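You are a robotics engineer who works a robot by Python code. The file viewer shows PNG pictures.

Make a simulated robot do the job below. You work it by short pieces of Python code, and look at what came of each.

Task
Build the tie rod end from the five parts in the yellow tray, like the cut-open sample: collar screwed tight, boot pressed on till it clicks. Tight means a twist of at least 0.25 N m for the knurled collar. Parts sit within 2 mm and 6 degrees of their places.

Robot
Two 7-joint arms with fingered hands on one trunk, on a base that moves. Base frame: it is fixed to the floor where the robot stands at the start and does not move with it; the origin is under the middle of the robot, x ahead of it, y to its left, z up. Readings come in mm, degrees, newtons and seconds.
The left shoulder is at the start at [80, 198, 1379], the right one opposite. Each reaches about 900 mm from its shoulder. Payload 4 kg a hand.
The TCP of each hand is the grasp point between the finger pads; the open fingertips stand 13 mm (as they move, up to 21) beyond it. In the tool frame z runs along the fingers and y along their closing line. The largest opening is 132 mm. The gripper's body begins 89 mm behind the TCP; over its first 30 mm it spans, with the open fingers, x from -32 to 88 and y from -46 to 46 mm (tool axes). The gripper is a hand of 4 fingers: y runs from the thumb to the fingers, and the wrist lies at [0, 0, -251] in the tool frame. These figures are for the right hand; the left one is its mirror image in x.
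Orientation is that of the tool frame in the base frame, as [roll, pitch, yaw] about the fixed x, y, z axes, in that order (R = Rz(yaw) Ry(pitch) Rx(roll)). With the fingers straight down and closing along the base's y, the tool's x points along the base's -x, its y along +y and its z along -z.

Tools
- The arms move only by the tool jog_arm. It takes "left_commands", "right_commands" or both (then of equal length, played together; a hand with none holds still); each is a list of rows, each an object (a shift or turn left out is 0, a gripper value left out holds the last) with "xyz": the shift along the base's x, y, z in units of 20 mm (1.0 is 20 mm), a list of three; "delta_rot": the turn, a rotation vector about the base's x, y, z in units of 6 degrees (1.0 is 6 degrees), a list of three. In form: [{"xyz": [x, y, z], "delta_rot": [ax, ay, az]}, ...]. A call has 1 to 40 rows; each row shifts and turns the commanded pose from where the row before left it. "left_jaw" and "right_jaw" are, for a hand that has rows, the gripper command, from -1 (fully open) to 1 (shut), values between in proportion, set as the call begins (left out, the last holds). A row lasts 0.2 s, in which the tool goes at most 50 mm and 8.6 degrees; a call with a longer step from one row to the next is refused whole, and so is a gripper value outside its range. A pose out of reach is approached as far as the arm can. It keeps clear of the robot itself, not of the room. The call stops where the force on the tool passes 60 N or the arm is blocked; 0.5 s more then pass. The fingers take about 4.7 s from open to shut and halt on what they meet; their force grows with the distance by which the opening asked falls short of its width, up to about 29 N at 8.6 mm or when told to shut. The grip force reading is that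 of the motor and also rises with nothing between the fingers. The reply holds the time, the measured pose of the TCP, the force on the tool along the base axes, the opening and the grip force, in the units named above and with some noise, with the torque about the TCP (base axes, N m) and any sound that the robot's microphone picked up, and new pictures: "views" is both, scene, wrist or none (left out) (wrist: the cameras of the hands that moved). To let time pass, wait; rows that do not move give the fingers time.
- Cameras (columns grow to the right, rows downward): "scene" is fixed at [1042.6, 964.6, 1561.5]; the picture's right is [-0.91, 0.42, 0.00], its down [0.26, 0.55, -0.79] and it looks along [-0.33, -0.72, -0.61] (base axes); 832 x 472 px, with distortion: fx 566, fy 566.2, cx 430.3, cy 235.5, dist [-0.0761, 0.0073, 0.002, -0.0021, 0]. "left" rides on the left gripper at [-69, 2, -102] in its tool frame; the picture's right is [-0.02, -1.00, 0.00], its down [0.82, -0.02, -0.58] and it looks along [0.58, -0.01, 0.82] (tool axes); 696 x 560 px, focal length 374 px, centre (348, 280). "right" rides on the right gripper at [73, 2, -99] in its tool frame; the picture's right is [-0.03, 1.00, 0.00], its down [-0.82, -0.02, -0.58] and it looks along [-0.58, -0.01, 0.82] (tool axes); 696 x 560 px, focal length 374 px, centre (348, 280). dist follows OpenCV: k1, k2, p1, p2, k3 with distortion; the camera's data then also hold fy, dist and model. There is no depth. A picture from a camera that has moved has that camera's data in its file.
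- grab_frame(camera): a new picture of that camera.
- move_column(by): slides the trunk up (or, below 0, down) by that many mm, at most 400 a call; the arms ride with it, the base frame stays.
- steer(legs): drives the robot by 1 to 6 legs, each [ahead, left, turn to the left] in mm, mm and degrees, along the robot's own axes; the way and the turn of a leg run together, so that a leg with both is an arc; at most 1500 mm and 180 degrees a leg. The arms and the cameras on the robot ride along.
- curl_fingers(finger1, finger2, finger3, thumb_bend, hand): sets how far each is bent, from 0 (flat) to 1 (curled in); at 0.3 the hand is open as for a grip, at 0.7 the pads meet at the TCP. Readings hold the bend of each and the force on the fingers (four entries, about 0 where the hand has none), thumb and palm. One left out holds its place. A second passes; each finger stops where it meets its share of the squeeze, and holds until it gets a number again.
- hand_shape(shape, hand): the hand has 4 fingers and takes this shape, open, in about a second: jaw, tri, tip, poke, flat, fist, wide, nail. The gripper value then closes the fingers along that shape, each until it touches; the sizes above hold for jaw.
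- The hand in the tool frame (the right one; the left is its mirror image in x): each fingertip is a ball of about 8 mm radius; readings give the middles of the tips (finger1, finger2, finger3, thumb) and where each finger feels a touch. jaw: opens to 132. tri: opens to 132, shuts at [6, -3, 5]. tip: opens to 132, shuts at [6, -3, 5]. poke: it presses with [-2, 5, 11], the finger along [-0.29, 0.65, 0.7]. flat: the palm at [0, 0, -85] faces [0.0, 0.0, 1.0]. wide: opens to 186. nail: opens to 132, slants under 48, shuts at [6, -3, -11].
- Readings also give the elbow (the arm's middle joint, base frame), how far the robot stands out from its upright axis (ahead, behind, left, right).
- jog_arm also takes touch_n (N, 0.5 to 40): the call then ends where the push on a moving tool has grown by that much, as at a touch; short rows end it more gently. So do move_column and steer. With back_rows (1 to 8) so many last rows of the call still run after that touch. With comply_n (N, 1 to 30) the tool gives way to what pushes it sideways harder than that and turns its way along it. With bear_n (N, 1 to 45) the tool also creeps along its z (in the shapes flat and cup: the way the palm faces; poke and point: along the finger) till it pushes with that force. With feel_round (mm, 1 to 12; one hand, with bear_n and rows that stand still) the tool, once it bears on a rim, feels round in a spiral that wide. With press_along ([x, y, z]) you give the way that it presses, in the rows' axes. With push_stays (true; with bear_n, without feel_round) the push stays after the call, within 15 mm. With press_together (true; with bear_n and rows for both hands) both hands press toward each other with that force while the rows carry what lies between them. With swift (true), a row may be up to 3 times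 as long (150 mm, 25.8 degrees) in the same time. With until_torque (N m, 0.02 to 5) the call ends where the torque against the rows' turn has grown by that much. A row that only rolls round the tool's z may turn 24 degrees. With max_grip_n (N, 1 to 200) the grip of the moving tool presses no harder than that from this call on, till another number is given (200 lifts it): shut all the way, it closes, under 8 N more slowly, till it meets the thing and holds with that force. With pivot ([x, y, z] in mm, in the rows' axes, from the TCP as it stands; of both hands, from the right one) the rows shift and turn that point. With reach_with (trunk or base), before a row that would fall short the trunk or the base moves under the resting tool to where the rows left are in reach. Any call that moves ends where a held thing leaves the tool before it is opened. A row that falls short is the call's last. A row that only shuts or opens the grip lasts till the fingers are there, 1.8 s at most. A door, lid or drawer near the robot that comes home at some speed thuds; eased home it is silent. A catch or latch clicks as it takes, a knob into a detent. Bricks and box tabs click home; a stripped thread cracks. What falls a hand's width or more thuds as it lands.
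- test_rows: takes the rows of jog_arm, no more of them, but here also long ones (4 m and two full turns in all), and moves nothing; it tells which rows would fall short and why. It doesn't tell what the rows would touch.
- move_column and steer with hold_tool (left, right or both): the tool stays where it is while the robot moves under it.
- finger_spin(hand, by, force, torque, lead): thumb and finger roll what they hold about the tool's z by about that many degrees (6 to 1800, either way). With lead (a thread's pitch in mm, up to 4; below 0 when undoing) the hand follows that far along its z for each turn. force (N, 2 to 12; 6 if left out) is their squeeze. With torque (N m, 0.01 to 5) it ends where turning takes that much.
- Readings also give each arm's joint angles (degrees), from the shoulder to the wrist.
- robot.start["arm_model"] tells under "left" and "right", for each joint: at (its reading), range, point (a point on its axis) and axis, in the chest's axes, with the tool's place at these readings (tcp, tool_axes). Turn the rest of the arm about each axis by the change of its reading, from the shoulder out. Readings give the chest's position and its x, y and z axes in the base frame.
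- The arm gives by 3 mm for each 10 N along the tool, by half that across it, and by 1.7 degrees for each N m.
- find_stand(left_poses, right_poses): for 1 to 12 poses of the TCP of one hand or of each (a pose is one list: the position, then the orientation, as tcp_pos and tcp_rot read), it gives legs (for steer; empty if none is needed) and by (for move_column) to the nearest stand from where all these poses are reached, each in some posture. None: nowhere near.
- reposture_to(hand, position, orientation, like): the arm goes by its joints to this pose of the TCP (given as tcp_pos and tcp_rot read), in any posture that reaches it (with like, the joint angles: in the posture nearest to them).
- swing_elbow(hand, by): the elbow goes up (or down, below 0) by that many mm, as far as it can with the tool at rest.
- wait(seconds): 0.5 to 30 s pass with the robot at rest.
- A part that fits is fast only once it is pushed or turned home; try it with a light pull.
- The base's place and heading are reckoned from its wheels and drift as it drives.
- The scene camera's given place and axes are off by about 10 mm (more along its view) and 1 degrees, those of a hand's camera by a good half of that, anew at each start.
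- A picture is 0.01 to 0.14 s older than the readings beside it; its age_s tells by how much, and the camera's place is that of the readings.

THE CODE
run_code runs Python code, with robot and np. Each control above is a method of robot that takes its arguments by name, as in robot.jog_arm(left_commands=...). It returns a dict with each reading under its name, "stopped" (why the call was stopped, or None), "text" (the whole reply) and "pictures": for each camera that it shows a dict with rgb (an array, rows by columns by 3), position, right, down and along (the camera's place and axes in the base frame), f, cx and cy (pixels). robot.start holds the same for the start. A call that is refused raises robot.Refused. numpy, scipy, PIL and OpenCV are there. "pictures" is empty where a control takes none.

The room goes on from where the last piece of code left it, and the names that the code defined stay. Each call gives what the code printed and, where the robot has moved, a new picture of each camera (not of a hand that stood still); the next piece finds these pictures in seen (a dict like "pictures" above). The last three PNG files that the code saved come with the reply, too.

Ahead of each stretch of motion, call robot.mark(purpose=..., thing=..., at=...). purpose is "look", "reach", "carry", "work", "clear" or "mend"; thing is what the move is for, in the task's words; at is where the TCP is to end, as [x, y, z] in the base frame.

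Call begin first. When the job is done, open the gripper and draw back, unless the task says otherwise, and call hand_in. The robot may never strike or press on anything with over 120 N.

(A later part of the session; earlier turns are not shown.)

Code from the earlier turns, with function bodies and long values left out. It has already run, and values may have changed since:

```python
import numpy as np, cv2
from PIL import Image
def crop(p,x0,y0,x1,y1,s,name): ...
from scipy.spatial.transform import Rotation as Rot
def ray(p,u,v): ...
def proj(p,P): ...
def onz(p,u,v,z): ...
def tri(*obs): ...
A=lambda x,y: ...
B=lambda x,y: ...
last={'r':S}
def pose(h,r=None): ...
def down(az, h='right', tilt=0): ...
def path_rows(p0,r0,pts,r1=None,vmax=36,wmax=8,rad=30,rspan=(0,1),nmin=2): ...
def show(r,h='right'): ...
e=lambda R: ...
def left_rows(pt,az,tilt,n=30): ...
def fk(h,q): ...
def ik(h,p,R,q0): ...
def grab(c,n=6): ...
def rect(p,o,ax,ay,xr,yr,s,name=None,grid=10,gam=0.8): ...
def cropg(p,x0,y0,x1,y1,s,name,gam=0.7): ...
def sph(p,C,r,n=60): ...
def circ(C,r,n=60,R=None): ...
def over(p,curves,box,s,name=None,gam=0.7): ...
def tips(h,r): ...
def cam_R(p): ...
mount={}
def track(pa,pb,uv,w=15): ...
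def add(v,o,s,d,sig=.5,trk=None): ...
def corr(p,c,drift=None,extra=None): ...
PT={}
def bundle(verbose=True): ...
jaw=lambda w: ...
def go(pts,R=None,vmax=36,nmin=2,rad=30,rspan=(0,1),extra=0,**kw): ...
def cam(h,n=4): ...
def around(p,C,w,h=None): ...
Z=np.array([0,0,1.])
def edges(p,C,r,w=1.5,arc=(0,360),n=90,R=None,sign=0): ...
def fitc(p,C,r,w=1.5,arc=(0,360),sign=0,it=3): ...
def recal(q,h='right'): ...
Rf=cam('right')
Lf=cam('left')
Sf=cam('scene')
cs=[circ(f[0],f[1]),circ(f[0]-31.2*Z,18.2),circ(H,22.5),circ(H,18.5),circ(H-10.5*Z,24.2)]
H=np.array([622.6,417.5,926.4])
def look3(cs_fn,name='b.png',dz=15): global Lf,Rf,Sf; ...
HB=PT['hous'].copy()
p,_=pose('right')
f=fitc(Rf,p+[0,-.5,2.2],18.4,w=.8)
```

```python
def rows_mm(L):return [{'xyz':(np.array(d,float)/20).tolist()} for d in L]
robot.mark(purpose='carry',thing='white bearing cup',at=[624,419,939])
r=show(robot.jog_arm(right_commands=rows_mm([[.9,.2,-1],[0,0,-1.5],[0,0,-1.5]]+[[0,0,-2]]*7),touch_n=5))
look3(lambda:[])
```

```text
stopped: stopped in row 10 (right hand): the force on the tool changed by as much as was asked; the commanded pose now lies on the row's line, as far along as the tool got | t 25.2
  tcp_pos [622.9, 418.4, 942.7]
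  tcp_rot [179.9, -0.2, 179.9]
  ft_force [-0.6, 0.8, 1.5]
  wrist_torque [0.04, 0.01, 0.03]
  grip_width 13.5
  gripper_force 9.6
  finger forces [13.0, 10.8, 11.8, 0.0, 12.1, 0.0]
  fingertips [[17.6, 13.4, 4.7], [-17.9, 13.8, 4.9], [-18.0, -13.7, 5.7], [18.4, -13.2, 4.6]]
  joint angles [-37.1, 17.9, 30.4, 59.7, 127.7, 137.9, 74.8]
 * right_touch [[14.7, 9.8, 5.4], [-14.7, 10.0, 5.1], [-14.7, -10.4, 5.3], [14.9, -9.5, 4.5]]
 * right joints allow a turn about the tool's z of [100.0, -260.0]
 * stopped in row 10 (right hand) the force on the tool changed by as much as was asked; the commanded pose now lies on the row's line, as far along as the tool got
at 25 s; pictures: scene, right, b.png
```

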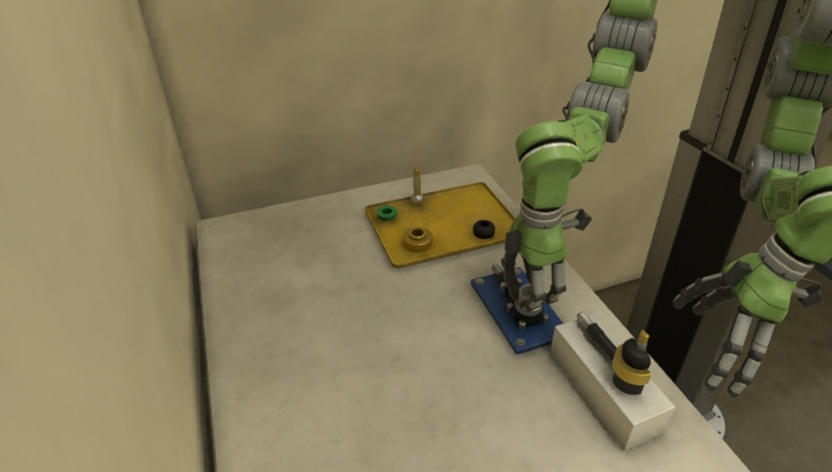

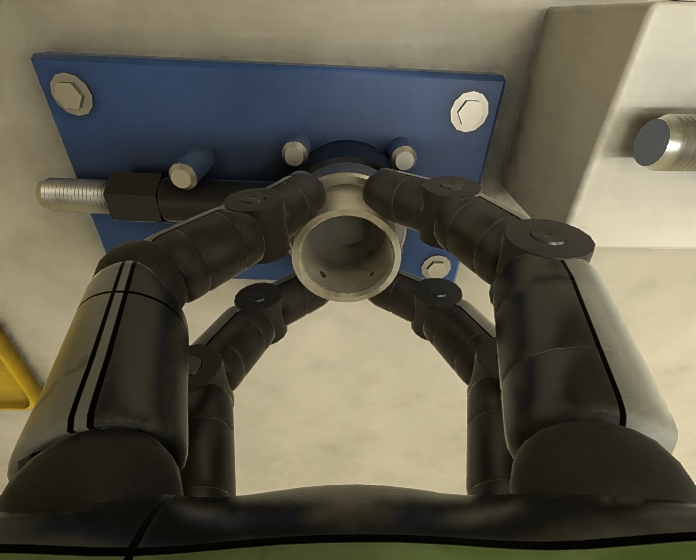

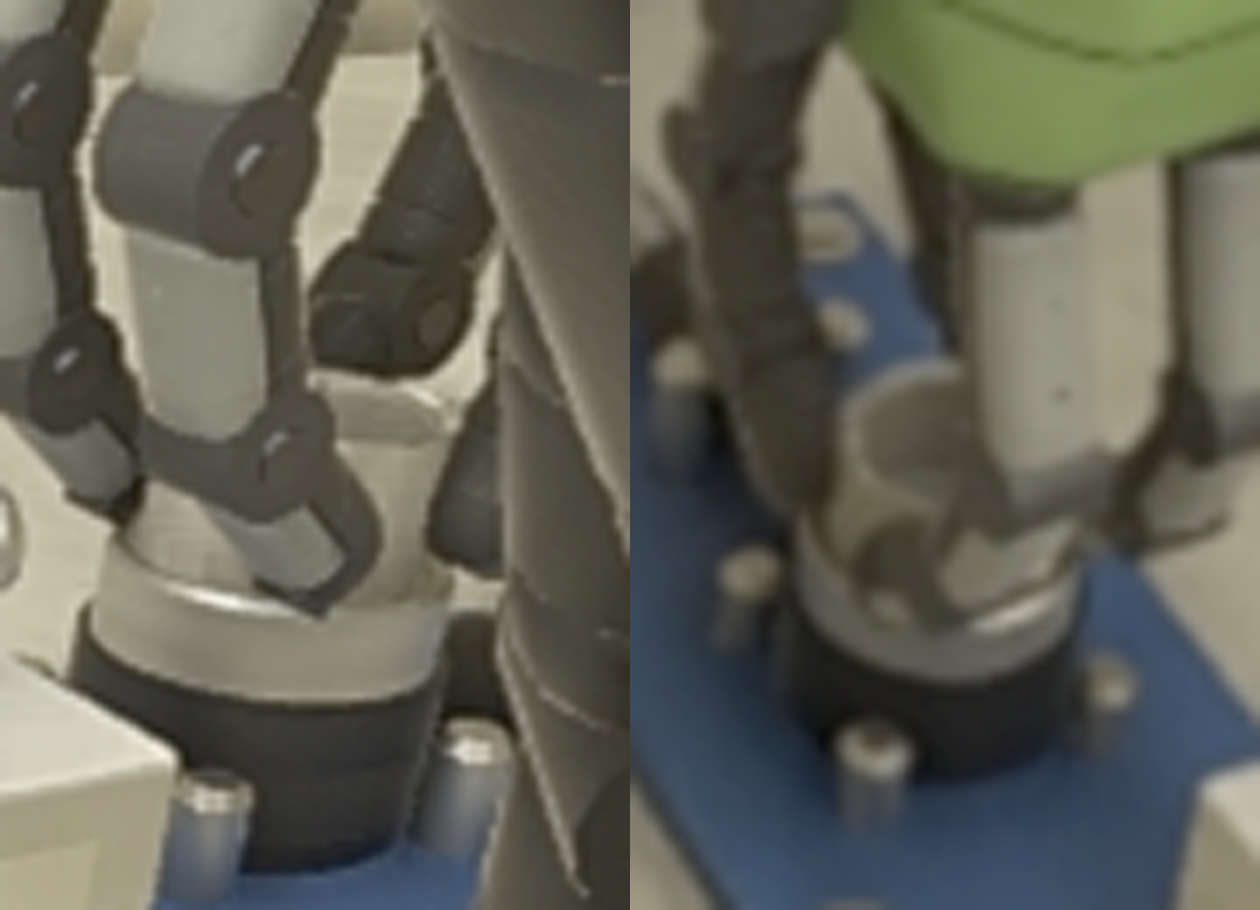

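```python
robot.mark(purpose='clear',thing='white bearing cup',at=[623,418.4,944])
r=show(robot.jog_arm(right_commands=rows_mm([[0,0,.5],[0,0,.5],[0,0,0],[0,0,0]]),right_jaw=jaw(40)))
look3(lambda:[])
f=fitc(Rf,H,22.4,w=1.2);f2=fitc(Rf,H,15.2,w=1.2);print(f,f2)
over(Rf,[],(220,110,480,320),4,'a.png');
```

```text
stopped: None | t 27.1
  tcp_pos [623.3, 417.2, 942.0]
  tcp_rot [179.9, -0.1, 179.9]
  ft_force [-0.5, -0.2, -0.3]
  wrist_torque [0.0, -0.01, 0.01]
  grip_width 40.9
  gripper_force 0.1
  finger forces [0.0, 0.0, 0.1, 0.0, 0.1, 0.0]
  fingertips [[17.6, 29.0, 4.3], [-17.6, 27.4, 4.8], [-18.3, -28.8, 4.5], [18.6, -27.4, 5.1]]
  joint angles [-37.1, 17.7, 30.6, 59.8, 127.5, 138.1, 74.6]
 * left_mean force [0.36, -0.27, 0.18]
 * right_mean force [0.15, -0.47, 0.08]
 * right joints allow a turn about the tool's z of [100.0, -260.0]
(array([623.19, 416.5 , 926.4 ]), np.float64(22.59), 0.13, 90) (array([622.16, 416.18, 926.4 ]), np.float64(15.11), 0.13, 90)
at 27 s; pictures: scene, right, b.png, a.png
```

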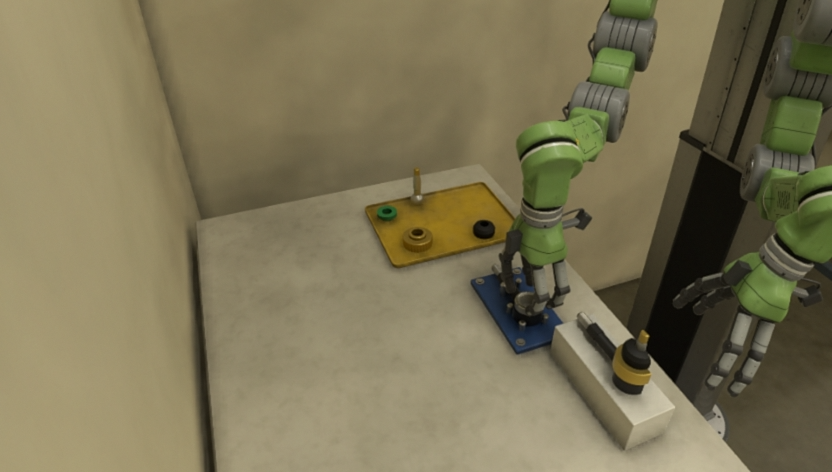

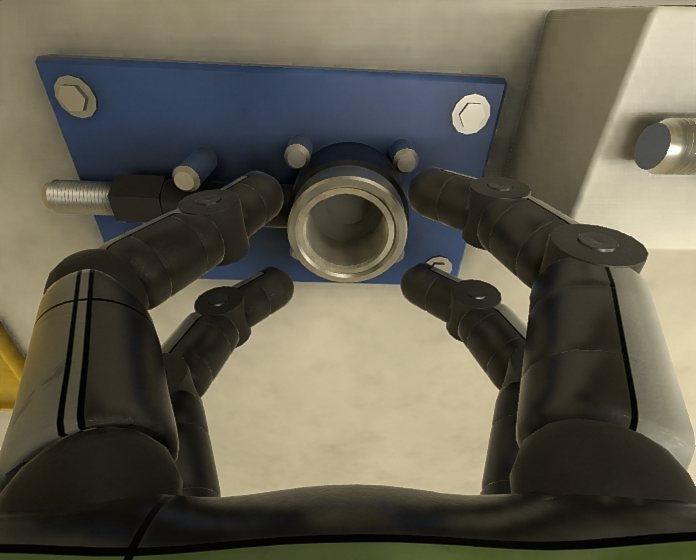

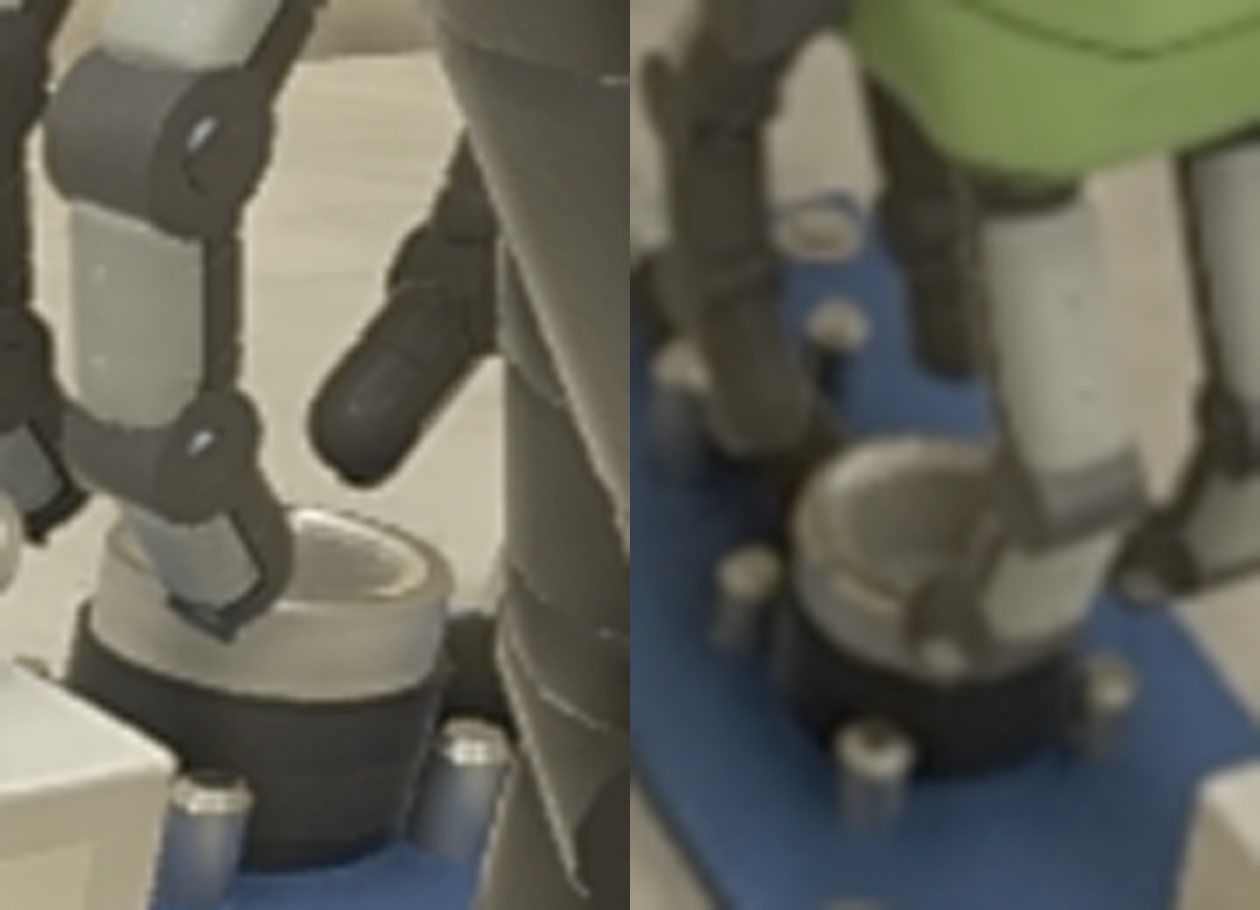

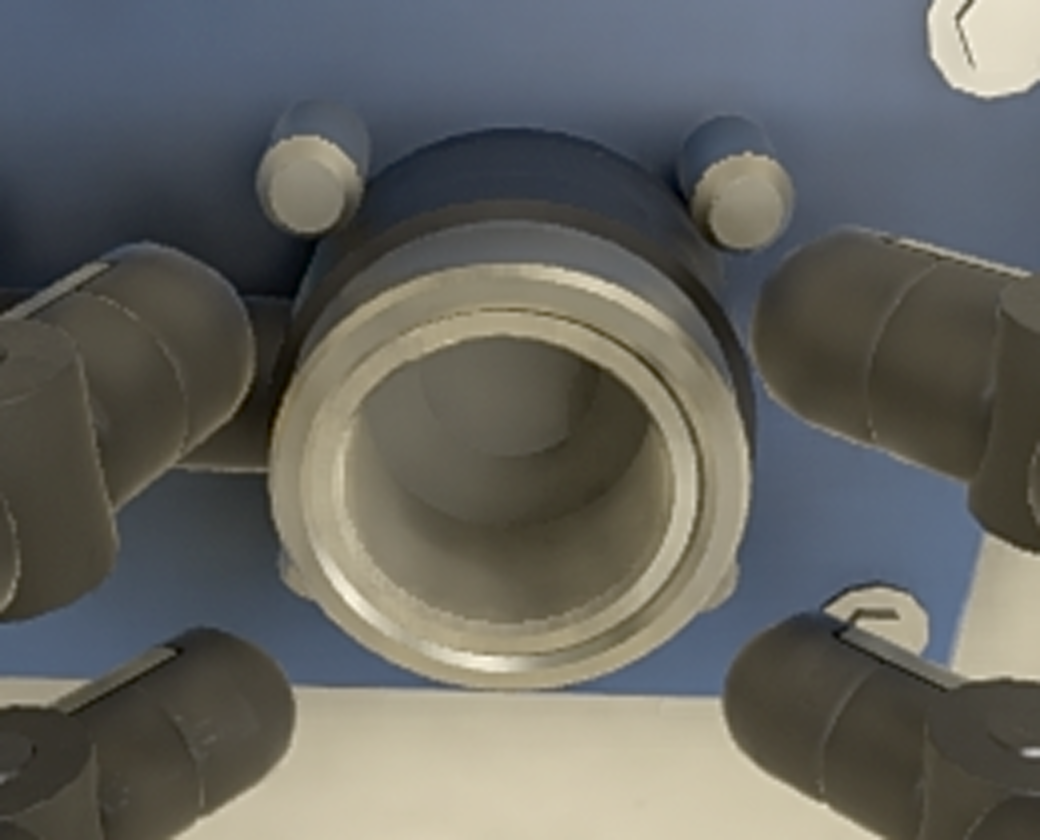

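```python
robot.mark(purpose='reach',thing='ball stud',at=[666,25.3,939])
r=go([[623.3,417,985],[666,25.3,1003],[666,25.3,939]],down(0),rad=28)
Rg=cam('right');p,R=pose('right')
def studc(B,R=None):
    ax=Z if R is None else R.apply(Z)
    return [circ(B+h*ax,rr,24,R) for h,rr in((88.3,5.8),(74.5,6.8),(41,8.75),(25.5,7.7))]
B0=np.array([648.1,24.8,880.5])
over(Rg,studc(B0)+[sph(Rg,B0+12*Z,14.75)]+[sph(Rg,t,8.4) for t in tips('right',r)],(200,60,500,330),4,'a.png');print(tips('right',r))
```

```text
stopped: None | t 31.4
  tcp_pos [667.2, 26.3, 937.9]
  tcp_rot [179.9, -0.1, 179.9]
  ft_force [-0.2, 0.8, -0.9]
  wrist_torque [0.03, -0.01, -0.02]
  grip_width 40.8
  gripper_force 0.0
  finger forces [0.1, 0.0, 0.0, 0.0, 0.0, 0.0]
  fingertips [[17.6, 29.0, 4.3], [-17.6, 27.4, 4.8], [-18.1, -28.5, 4.9], [18.6, -27.4, 5.1]]
  joint angles [11.2, 0.4, 48.6, 58.6, 128.1, 137.3, 26.9]
 * right joints allow a turn about the tool's z of [160.0, -210.0]
[[649.64  55.34 933.68]
 [684.84  53.68 933.12]
 [685.24  -2.22 932.92]
 [648.54  -1.06 932.78]]
at 31 s; pictures: scene, right, a.png
```

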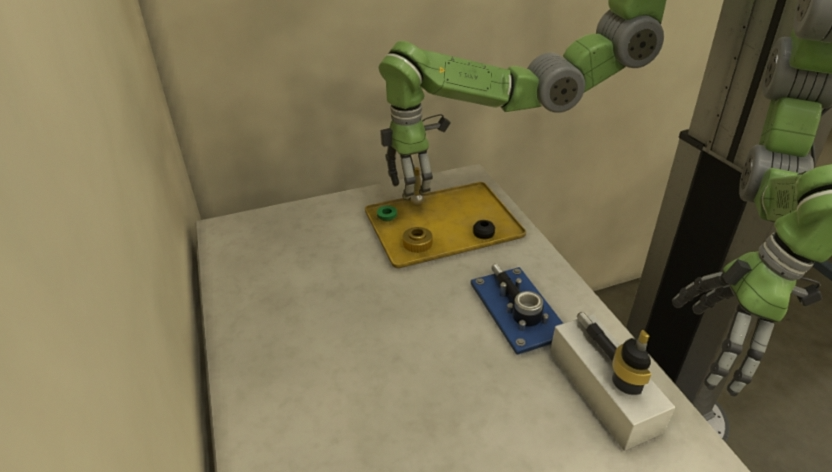

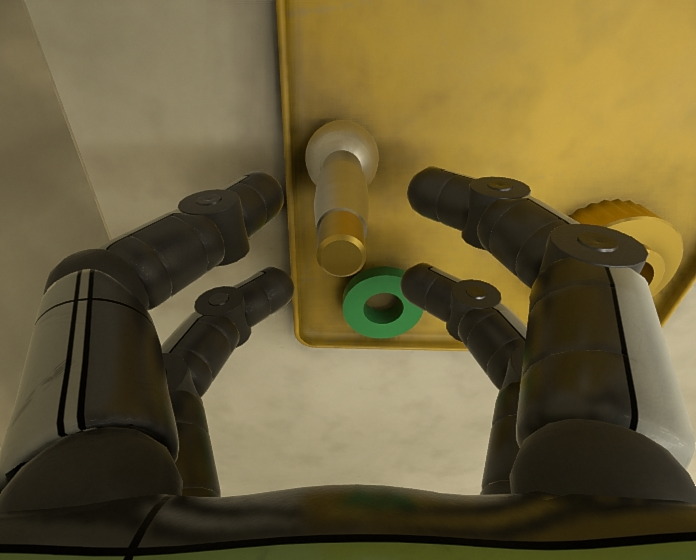

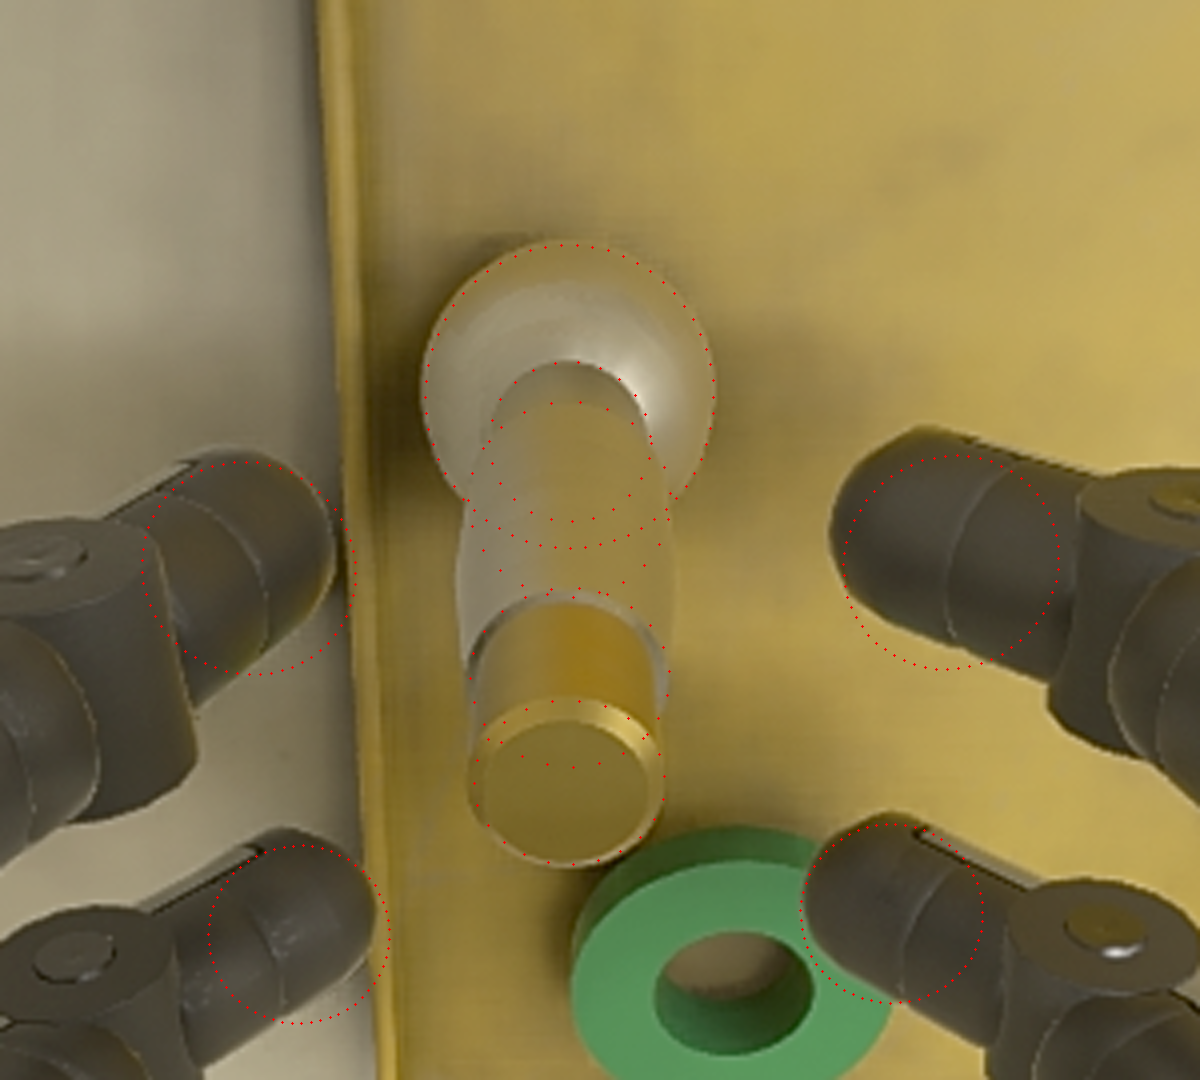

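```python
pose_r=pose
def pose(h,r=None):
    if r is not None:return pose_r(h,r)
    p=robot.grab_frame(camera=h)['pictures'][h];R=Rot.from_matrix(cam_R(p))*mount[h][1].inv()
    return p['position']-R.apply(mount[h][0]),R
def tipsnow():
    p,R=pose('right');return p+R.apply(np.array(last['r']['right_fingertips']))
p,R=pose('right');print(p,e(R),r['pictures'].keys());print(tipsnow())
G=fitc(Rg,PT['green'],10.3,w=1.3);print(G,fitc(Rg,PT['green'],21.5,w=1.3,arc=(170,410)))
print(fitc(Rg,B0+88.5*Z,5.1,w=.5))
```

```text
[666.15  25.47 937.2 ] [-179.98356615510207, -0.1829495964952023, 179.73860301801258] dict_keys([])
[[648.67  54.55 932.94]
 [683.86  52.79 932.33]
 [684.1   -3.12 932.25]
 [647.41  -1.85 932.16]]
(array([724.96,  43.19, 895.58]), np.float64(10.44), 0.05, 90) (array([724.86,  43.15, 895.58]), np.float64(21.08), 0.1, 90)
(array([648.62,  24.54, 969.  ]), np.float64(5.08), 0.07, 90)
at 31 s; pictures: none, as the robot has not moved
```

```python
robot.mark(purpose='reach',thing='ball stud',at=[666.3,24.4,937])
r=show(robot.jog_arm(right_commands=rows_mm([[.2,-1.1,0]]+[[0,0,0]]*6),right_jaw=1,max_grip_n=8))
Rg=cam('right');p,R=pose('right');print(p)
over(Rg,studc(B0)+[sph(Rg,B0+12*Z,14.75)]+[sph(Rg,t,8.4) for t in tipsnow()],(200,60,500,330),4,'a.png');
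```

```text
stopped: None | t 33.3
  tcp_pos [666.7, 26.0, 939.0]
  tcp_rot [179.9, -0.1, 179.9]
  ft_force [-0.1, 0.2, 0.3]
  wrist_torque [0.02, 0.04, 0.02]
  grip_width 10.4
  gripper_force 2.4
  finger forces [0.1, 0.1, 0.0, 0.0, 0.0, 0.0]
  fingertips [[18.3, 16.3, 5.3], [-18.3, 8.0, 5.7], [-18.1, -5.7, 6.1], [19.5, -17.5, 5.2]]
  joint angles [11.3, 0.3, 48.8, 58.6, 128.0, 137.5, 26.7]
 * left_mean force [-0.16, 0.06, 0.06]
 * right_mean force [-0.18, 0.14, 0.05]
 * right joints allow a turn about the tool's z of [160.0, -210.0]
[665.64  23.75 938.53]
at 33 s; pictures: scene, right, a.png
```

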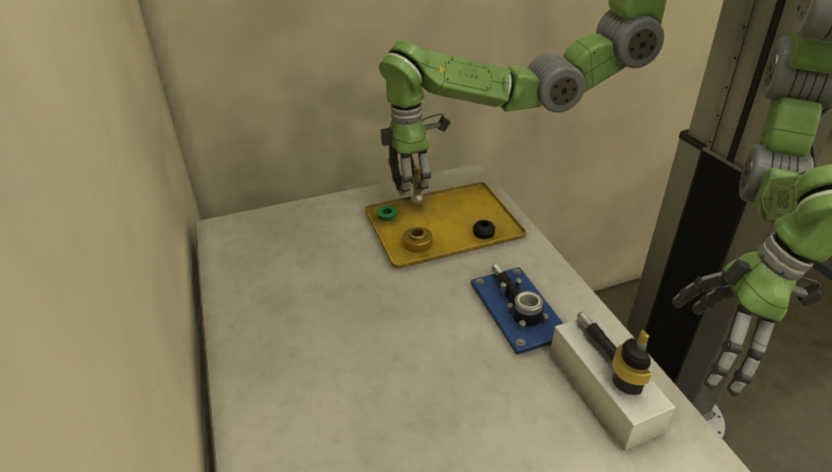

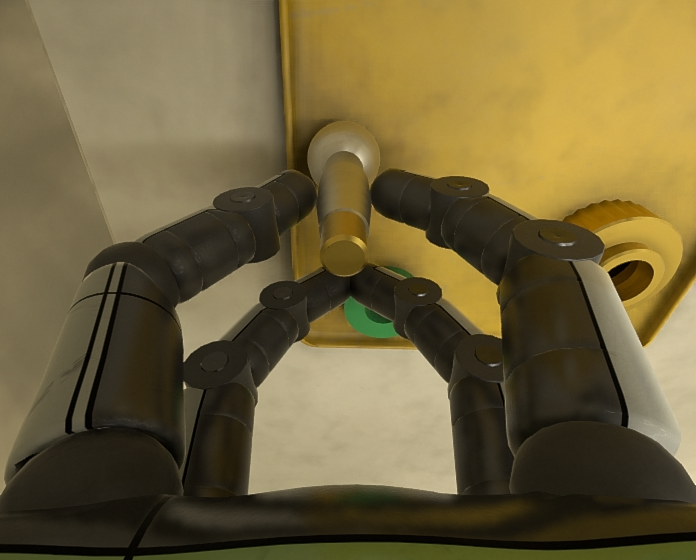

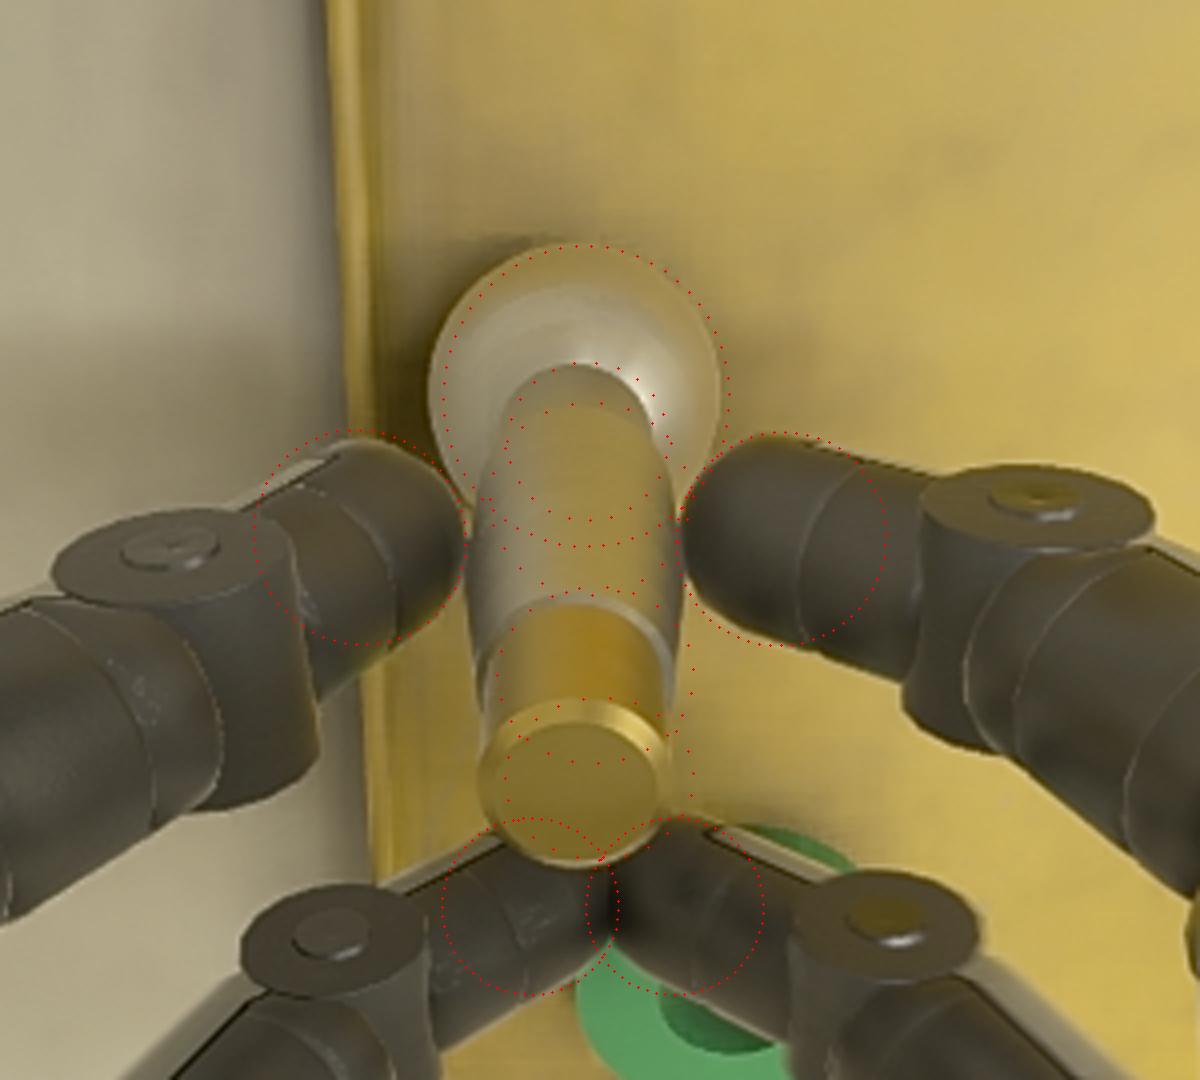

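```python
r=show(robot.jog_arm(right_commands=rows_mm([[0,0,0]]*3)))
Rg=cam('right');p,R=pose('right');print(p,r['right_bend'])
over(Rg,[],(200,60,500,330),4,'a.png');
```

```text
stopped: None | t 34.3
  tcp_pos [666.7, 26.0, 938.8]
  tcp_rot [179.9, -0.1, 179.9]
  ft_force [0.7, -0.1, -0.5]
  wrist_torque [0.01, 0.01, -0.04]
  grip_width 8.6
  gripper_force 8.1
  finger forces [6.1, 0.0, 0.0, 0.1, 5.9, 0.0]
  fingertips [[18.2, 12.4, 5.5], [-18.1, 6.7, 4.6], [-18.8, -4.1, 5.3], [17.7, -14.6, 4.5]]
  joint angles [11.3, 0.2, 48.8, 58.6, 128.0, 137.5, 26.7]
 * left_mean force [0.19, -0.11, 0.09]
 * right_mean force [0.17, -0.09, -0.01]
 * right_touch [[17.9, 7.6, 4.6], None, None, [18.7, -9.5, 4.6]]
 * right joints allow a turn about the tool's z of [160.0, -210.0]
[665.66  23.74 938.24] [0.67, 0.7, 0.72, 0.65]
at 34 s; pictures: scene, a.png
```

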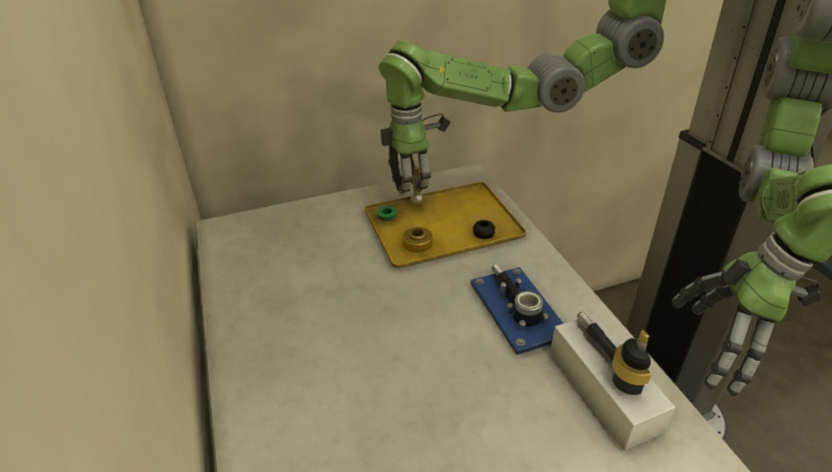

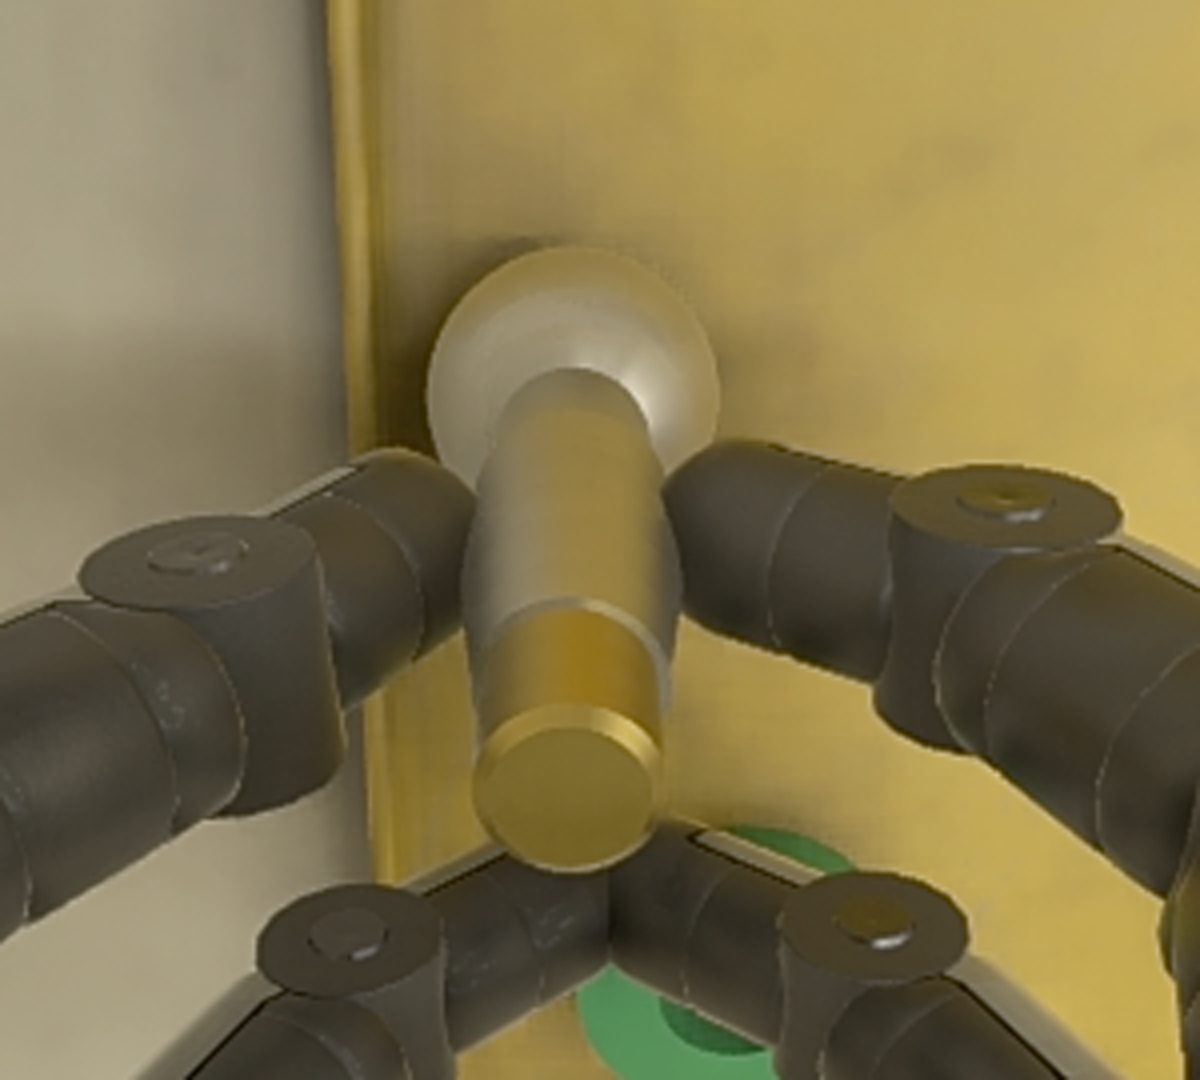

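```python
robot.mark(purpose='carry',thing='ball stud',at=[641,418,957])
r=go([[665.7,23.8,1000],[640.5,417.5,1008],[640.5,417.5,988]],down(0),rad=35,vmax=32)
p,R=pose('right');print(p)
look3(lambda:[circ(HB+k*Z,14.75) for k in(15,)]+[circ(HB+91*Z,6)],dz=35)
Bn=p+R.apply([18,-1,58])
over(Rf,studc(Bn)+[sph(Rf,Bn+12*Z,14.75),circ(H,15.2),circ(H,22.5)],(200,40,500,310),4,'a.png');print(Bn)
```

```text
stopped: None | t 38.9
  tcp_pos [640.2, 417.1, 988.9]
  tcp_rot [179.9, -0.1, 179.8]
  ft_force [-0.5, -0.7, -2.0]
  wrist_torque [0.03, -0.06, 0.03]
  grip_width 7.2
  gripper_force 8.3
  finger forces [6.2, 0.0, 0.1, 0.1, 6.4, 0.1]
  fingertips [[18.1, 14.2, 6.0], [-18.1, 6.7, 4.6], [-18.8, -4.1, 5.3], [18.1, -13.3, 4.9]]
  joint angles [-36.0, 19.0, 39.6, 51.8, 124.1, 142.7, 70.2]
 * right_touch [[18.7, 8.8, 5.5], None, None, [18.2, -7.5, 5.4]]
 * right joints allow a turn about the tool's z of [110.0, -260.0]
[640.19 418.38 988.64]
[622.21 417.46 930.64]
at 39 s; pictures: scene, right, b.png, a.png
```

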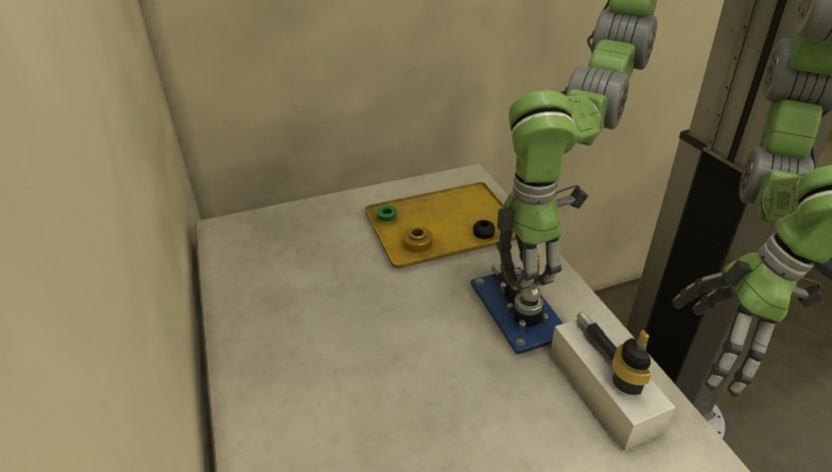

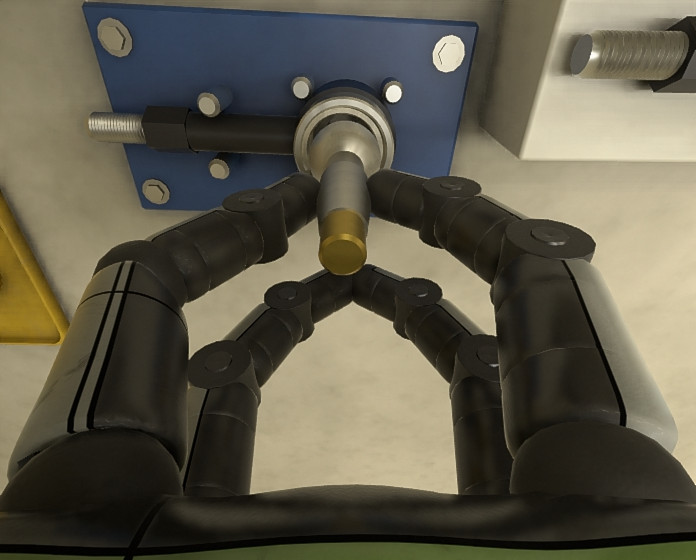

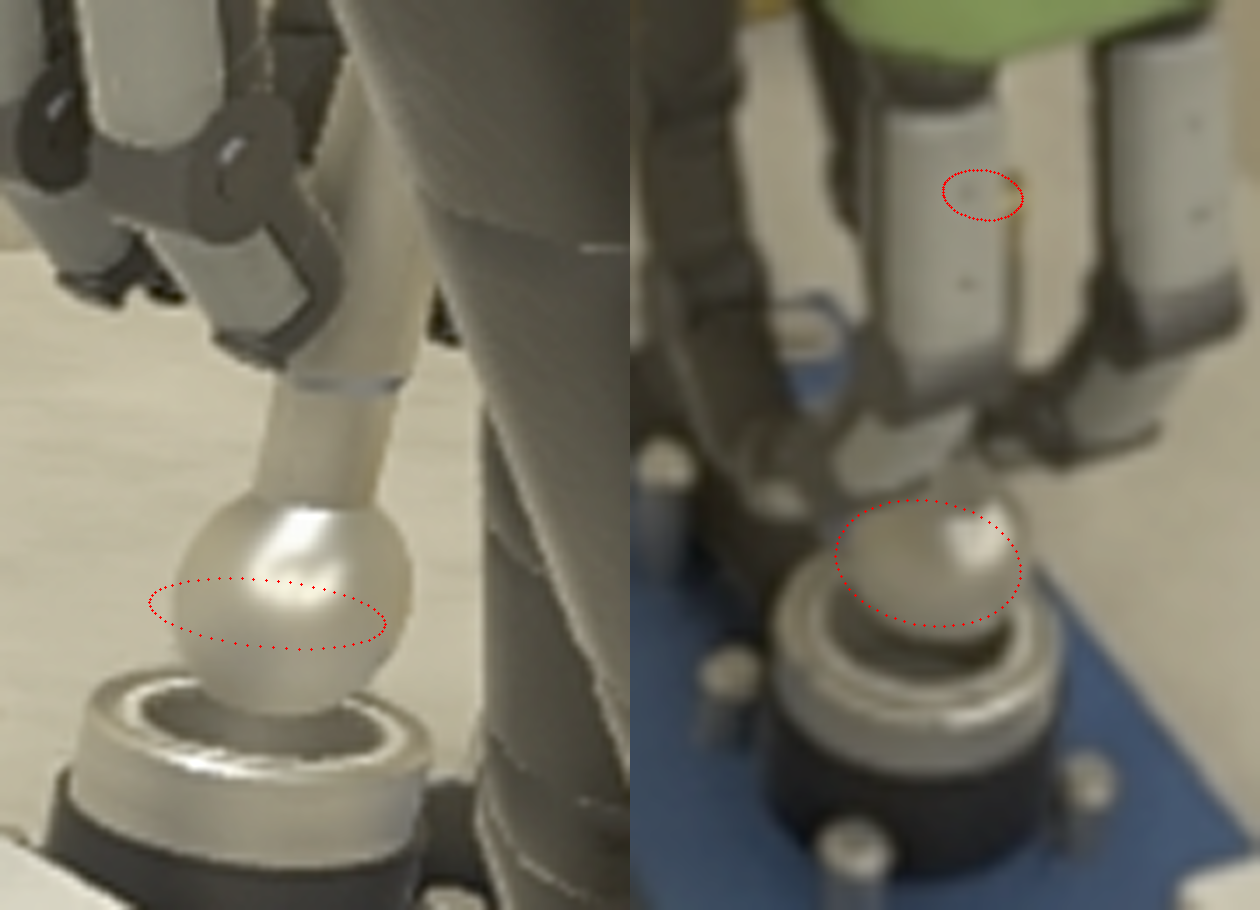

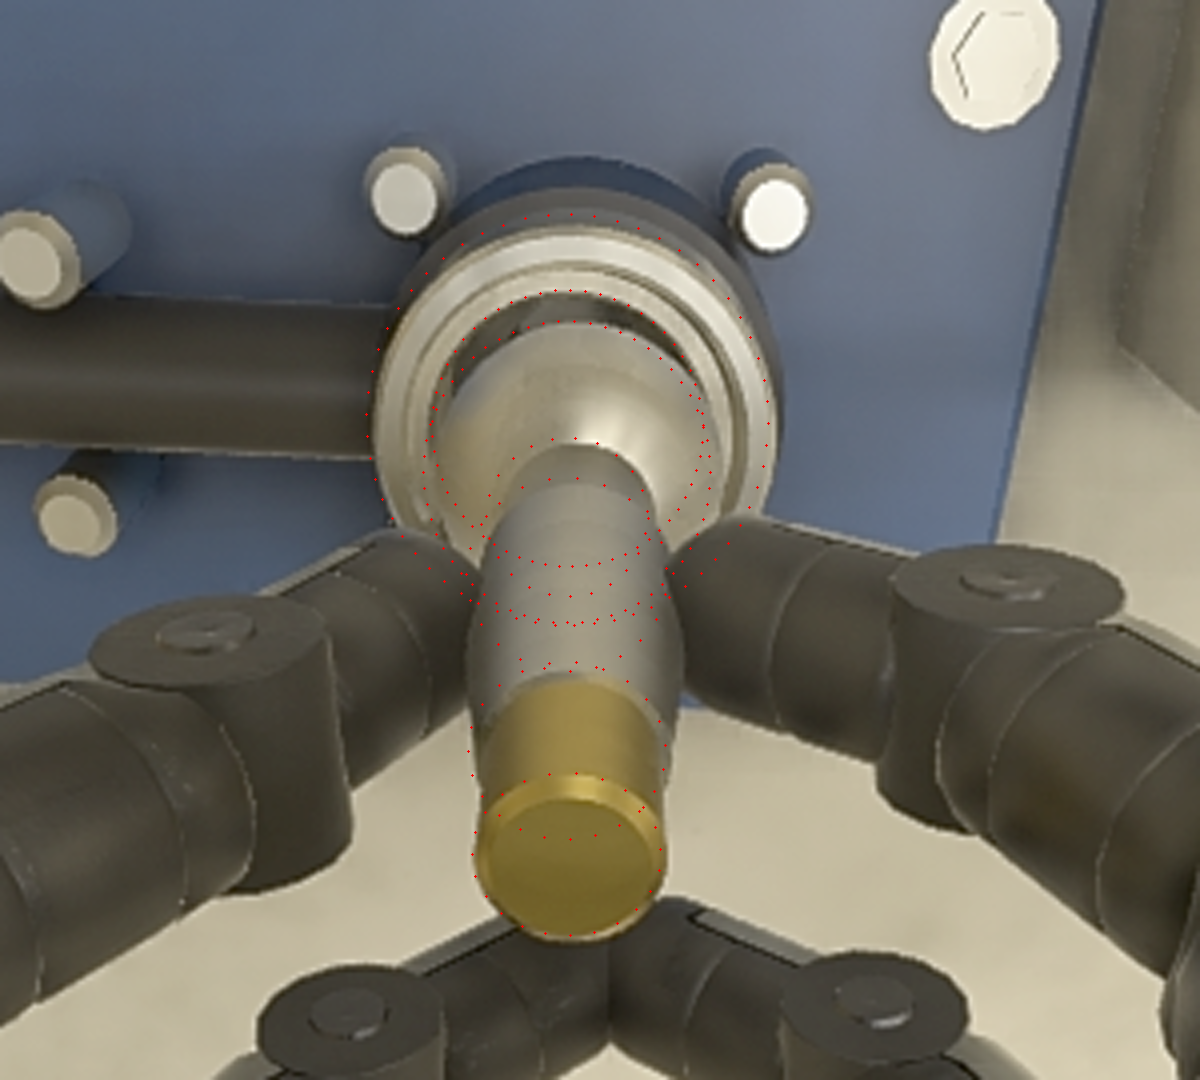

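```python
robot.mark(purpose='carry',thing='ball stud',at=[641,417.5,956])
r=show(robot.jog_arm(right_commands=rows_mm([[.9,-.2,-3]]+[[0,0,-3]]*8+[[0,0,-1.5]]*7),touch_n=4))
p,R=pose('right');print(p)
look3(lambda:[circ(HB+60*Z,6),circ(HB,22.5)],dz=25)
Bn=p+R.apply([18,-1,58])
over(Rf,studc(Bn)+[circ(H,15.2),circ(H,22.5)],(200,40,500,310),4,'a.png');print(Bn)
```

```text
stopped: stopped in row 16 (right hand): the force on the tool changed by as much as was asked; the commanded pose now lies on the row's line, as far along as the tool got | t 42.8
  tcp_pos [641.8, 420.0, 955.1]
  tcp_rot [179.9, -0.2, 179.9]
  ft_force [0.3, -0.7, -0.1]
  wrist_torque [0.03, 0.02, -0.01]
  grip_width 7.2
  gripper_force 7.9
  finger forces [6.5, 0.1, 0.0, 0.1, 6.6, 0.0]
  fingertips [[18.1, 14.2, 6.0], [-18.1, 6.7, 4.6], [-18.8, -4.1, 5.3], [18.1, -13.3, 4.9]]
  joint angles [-35.9, 20.4, 33.0, 53.2, 129.4, 135.5, 75.4]
 * right_touch [[18.4, 8.3, 5.9], None, None, [18.6, -7.9, 5.3]]
 * right joints allow a turn about the tool's z of [100.0, -260.0]
 * stopped in row 16 (right hand) the force on the tool changed by as much as was asked; the commanded pose now lies on the row's line, as far along as the tool got
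[640.65 417.6  954.26]
[622.51 416.65 896.3 ]
at 43 s; pictures: scene, right, b.png, a.png
```

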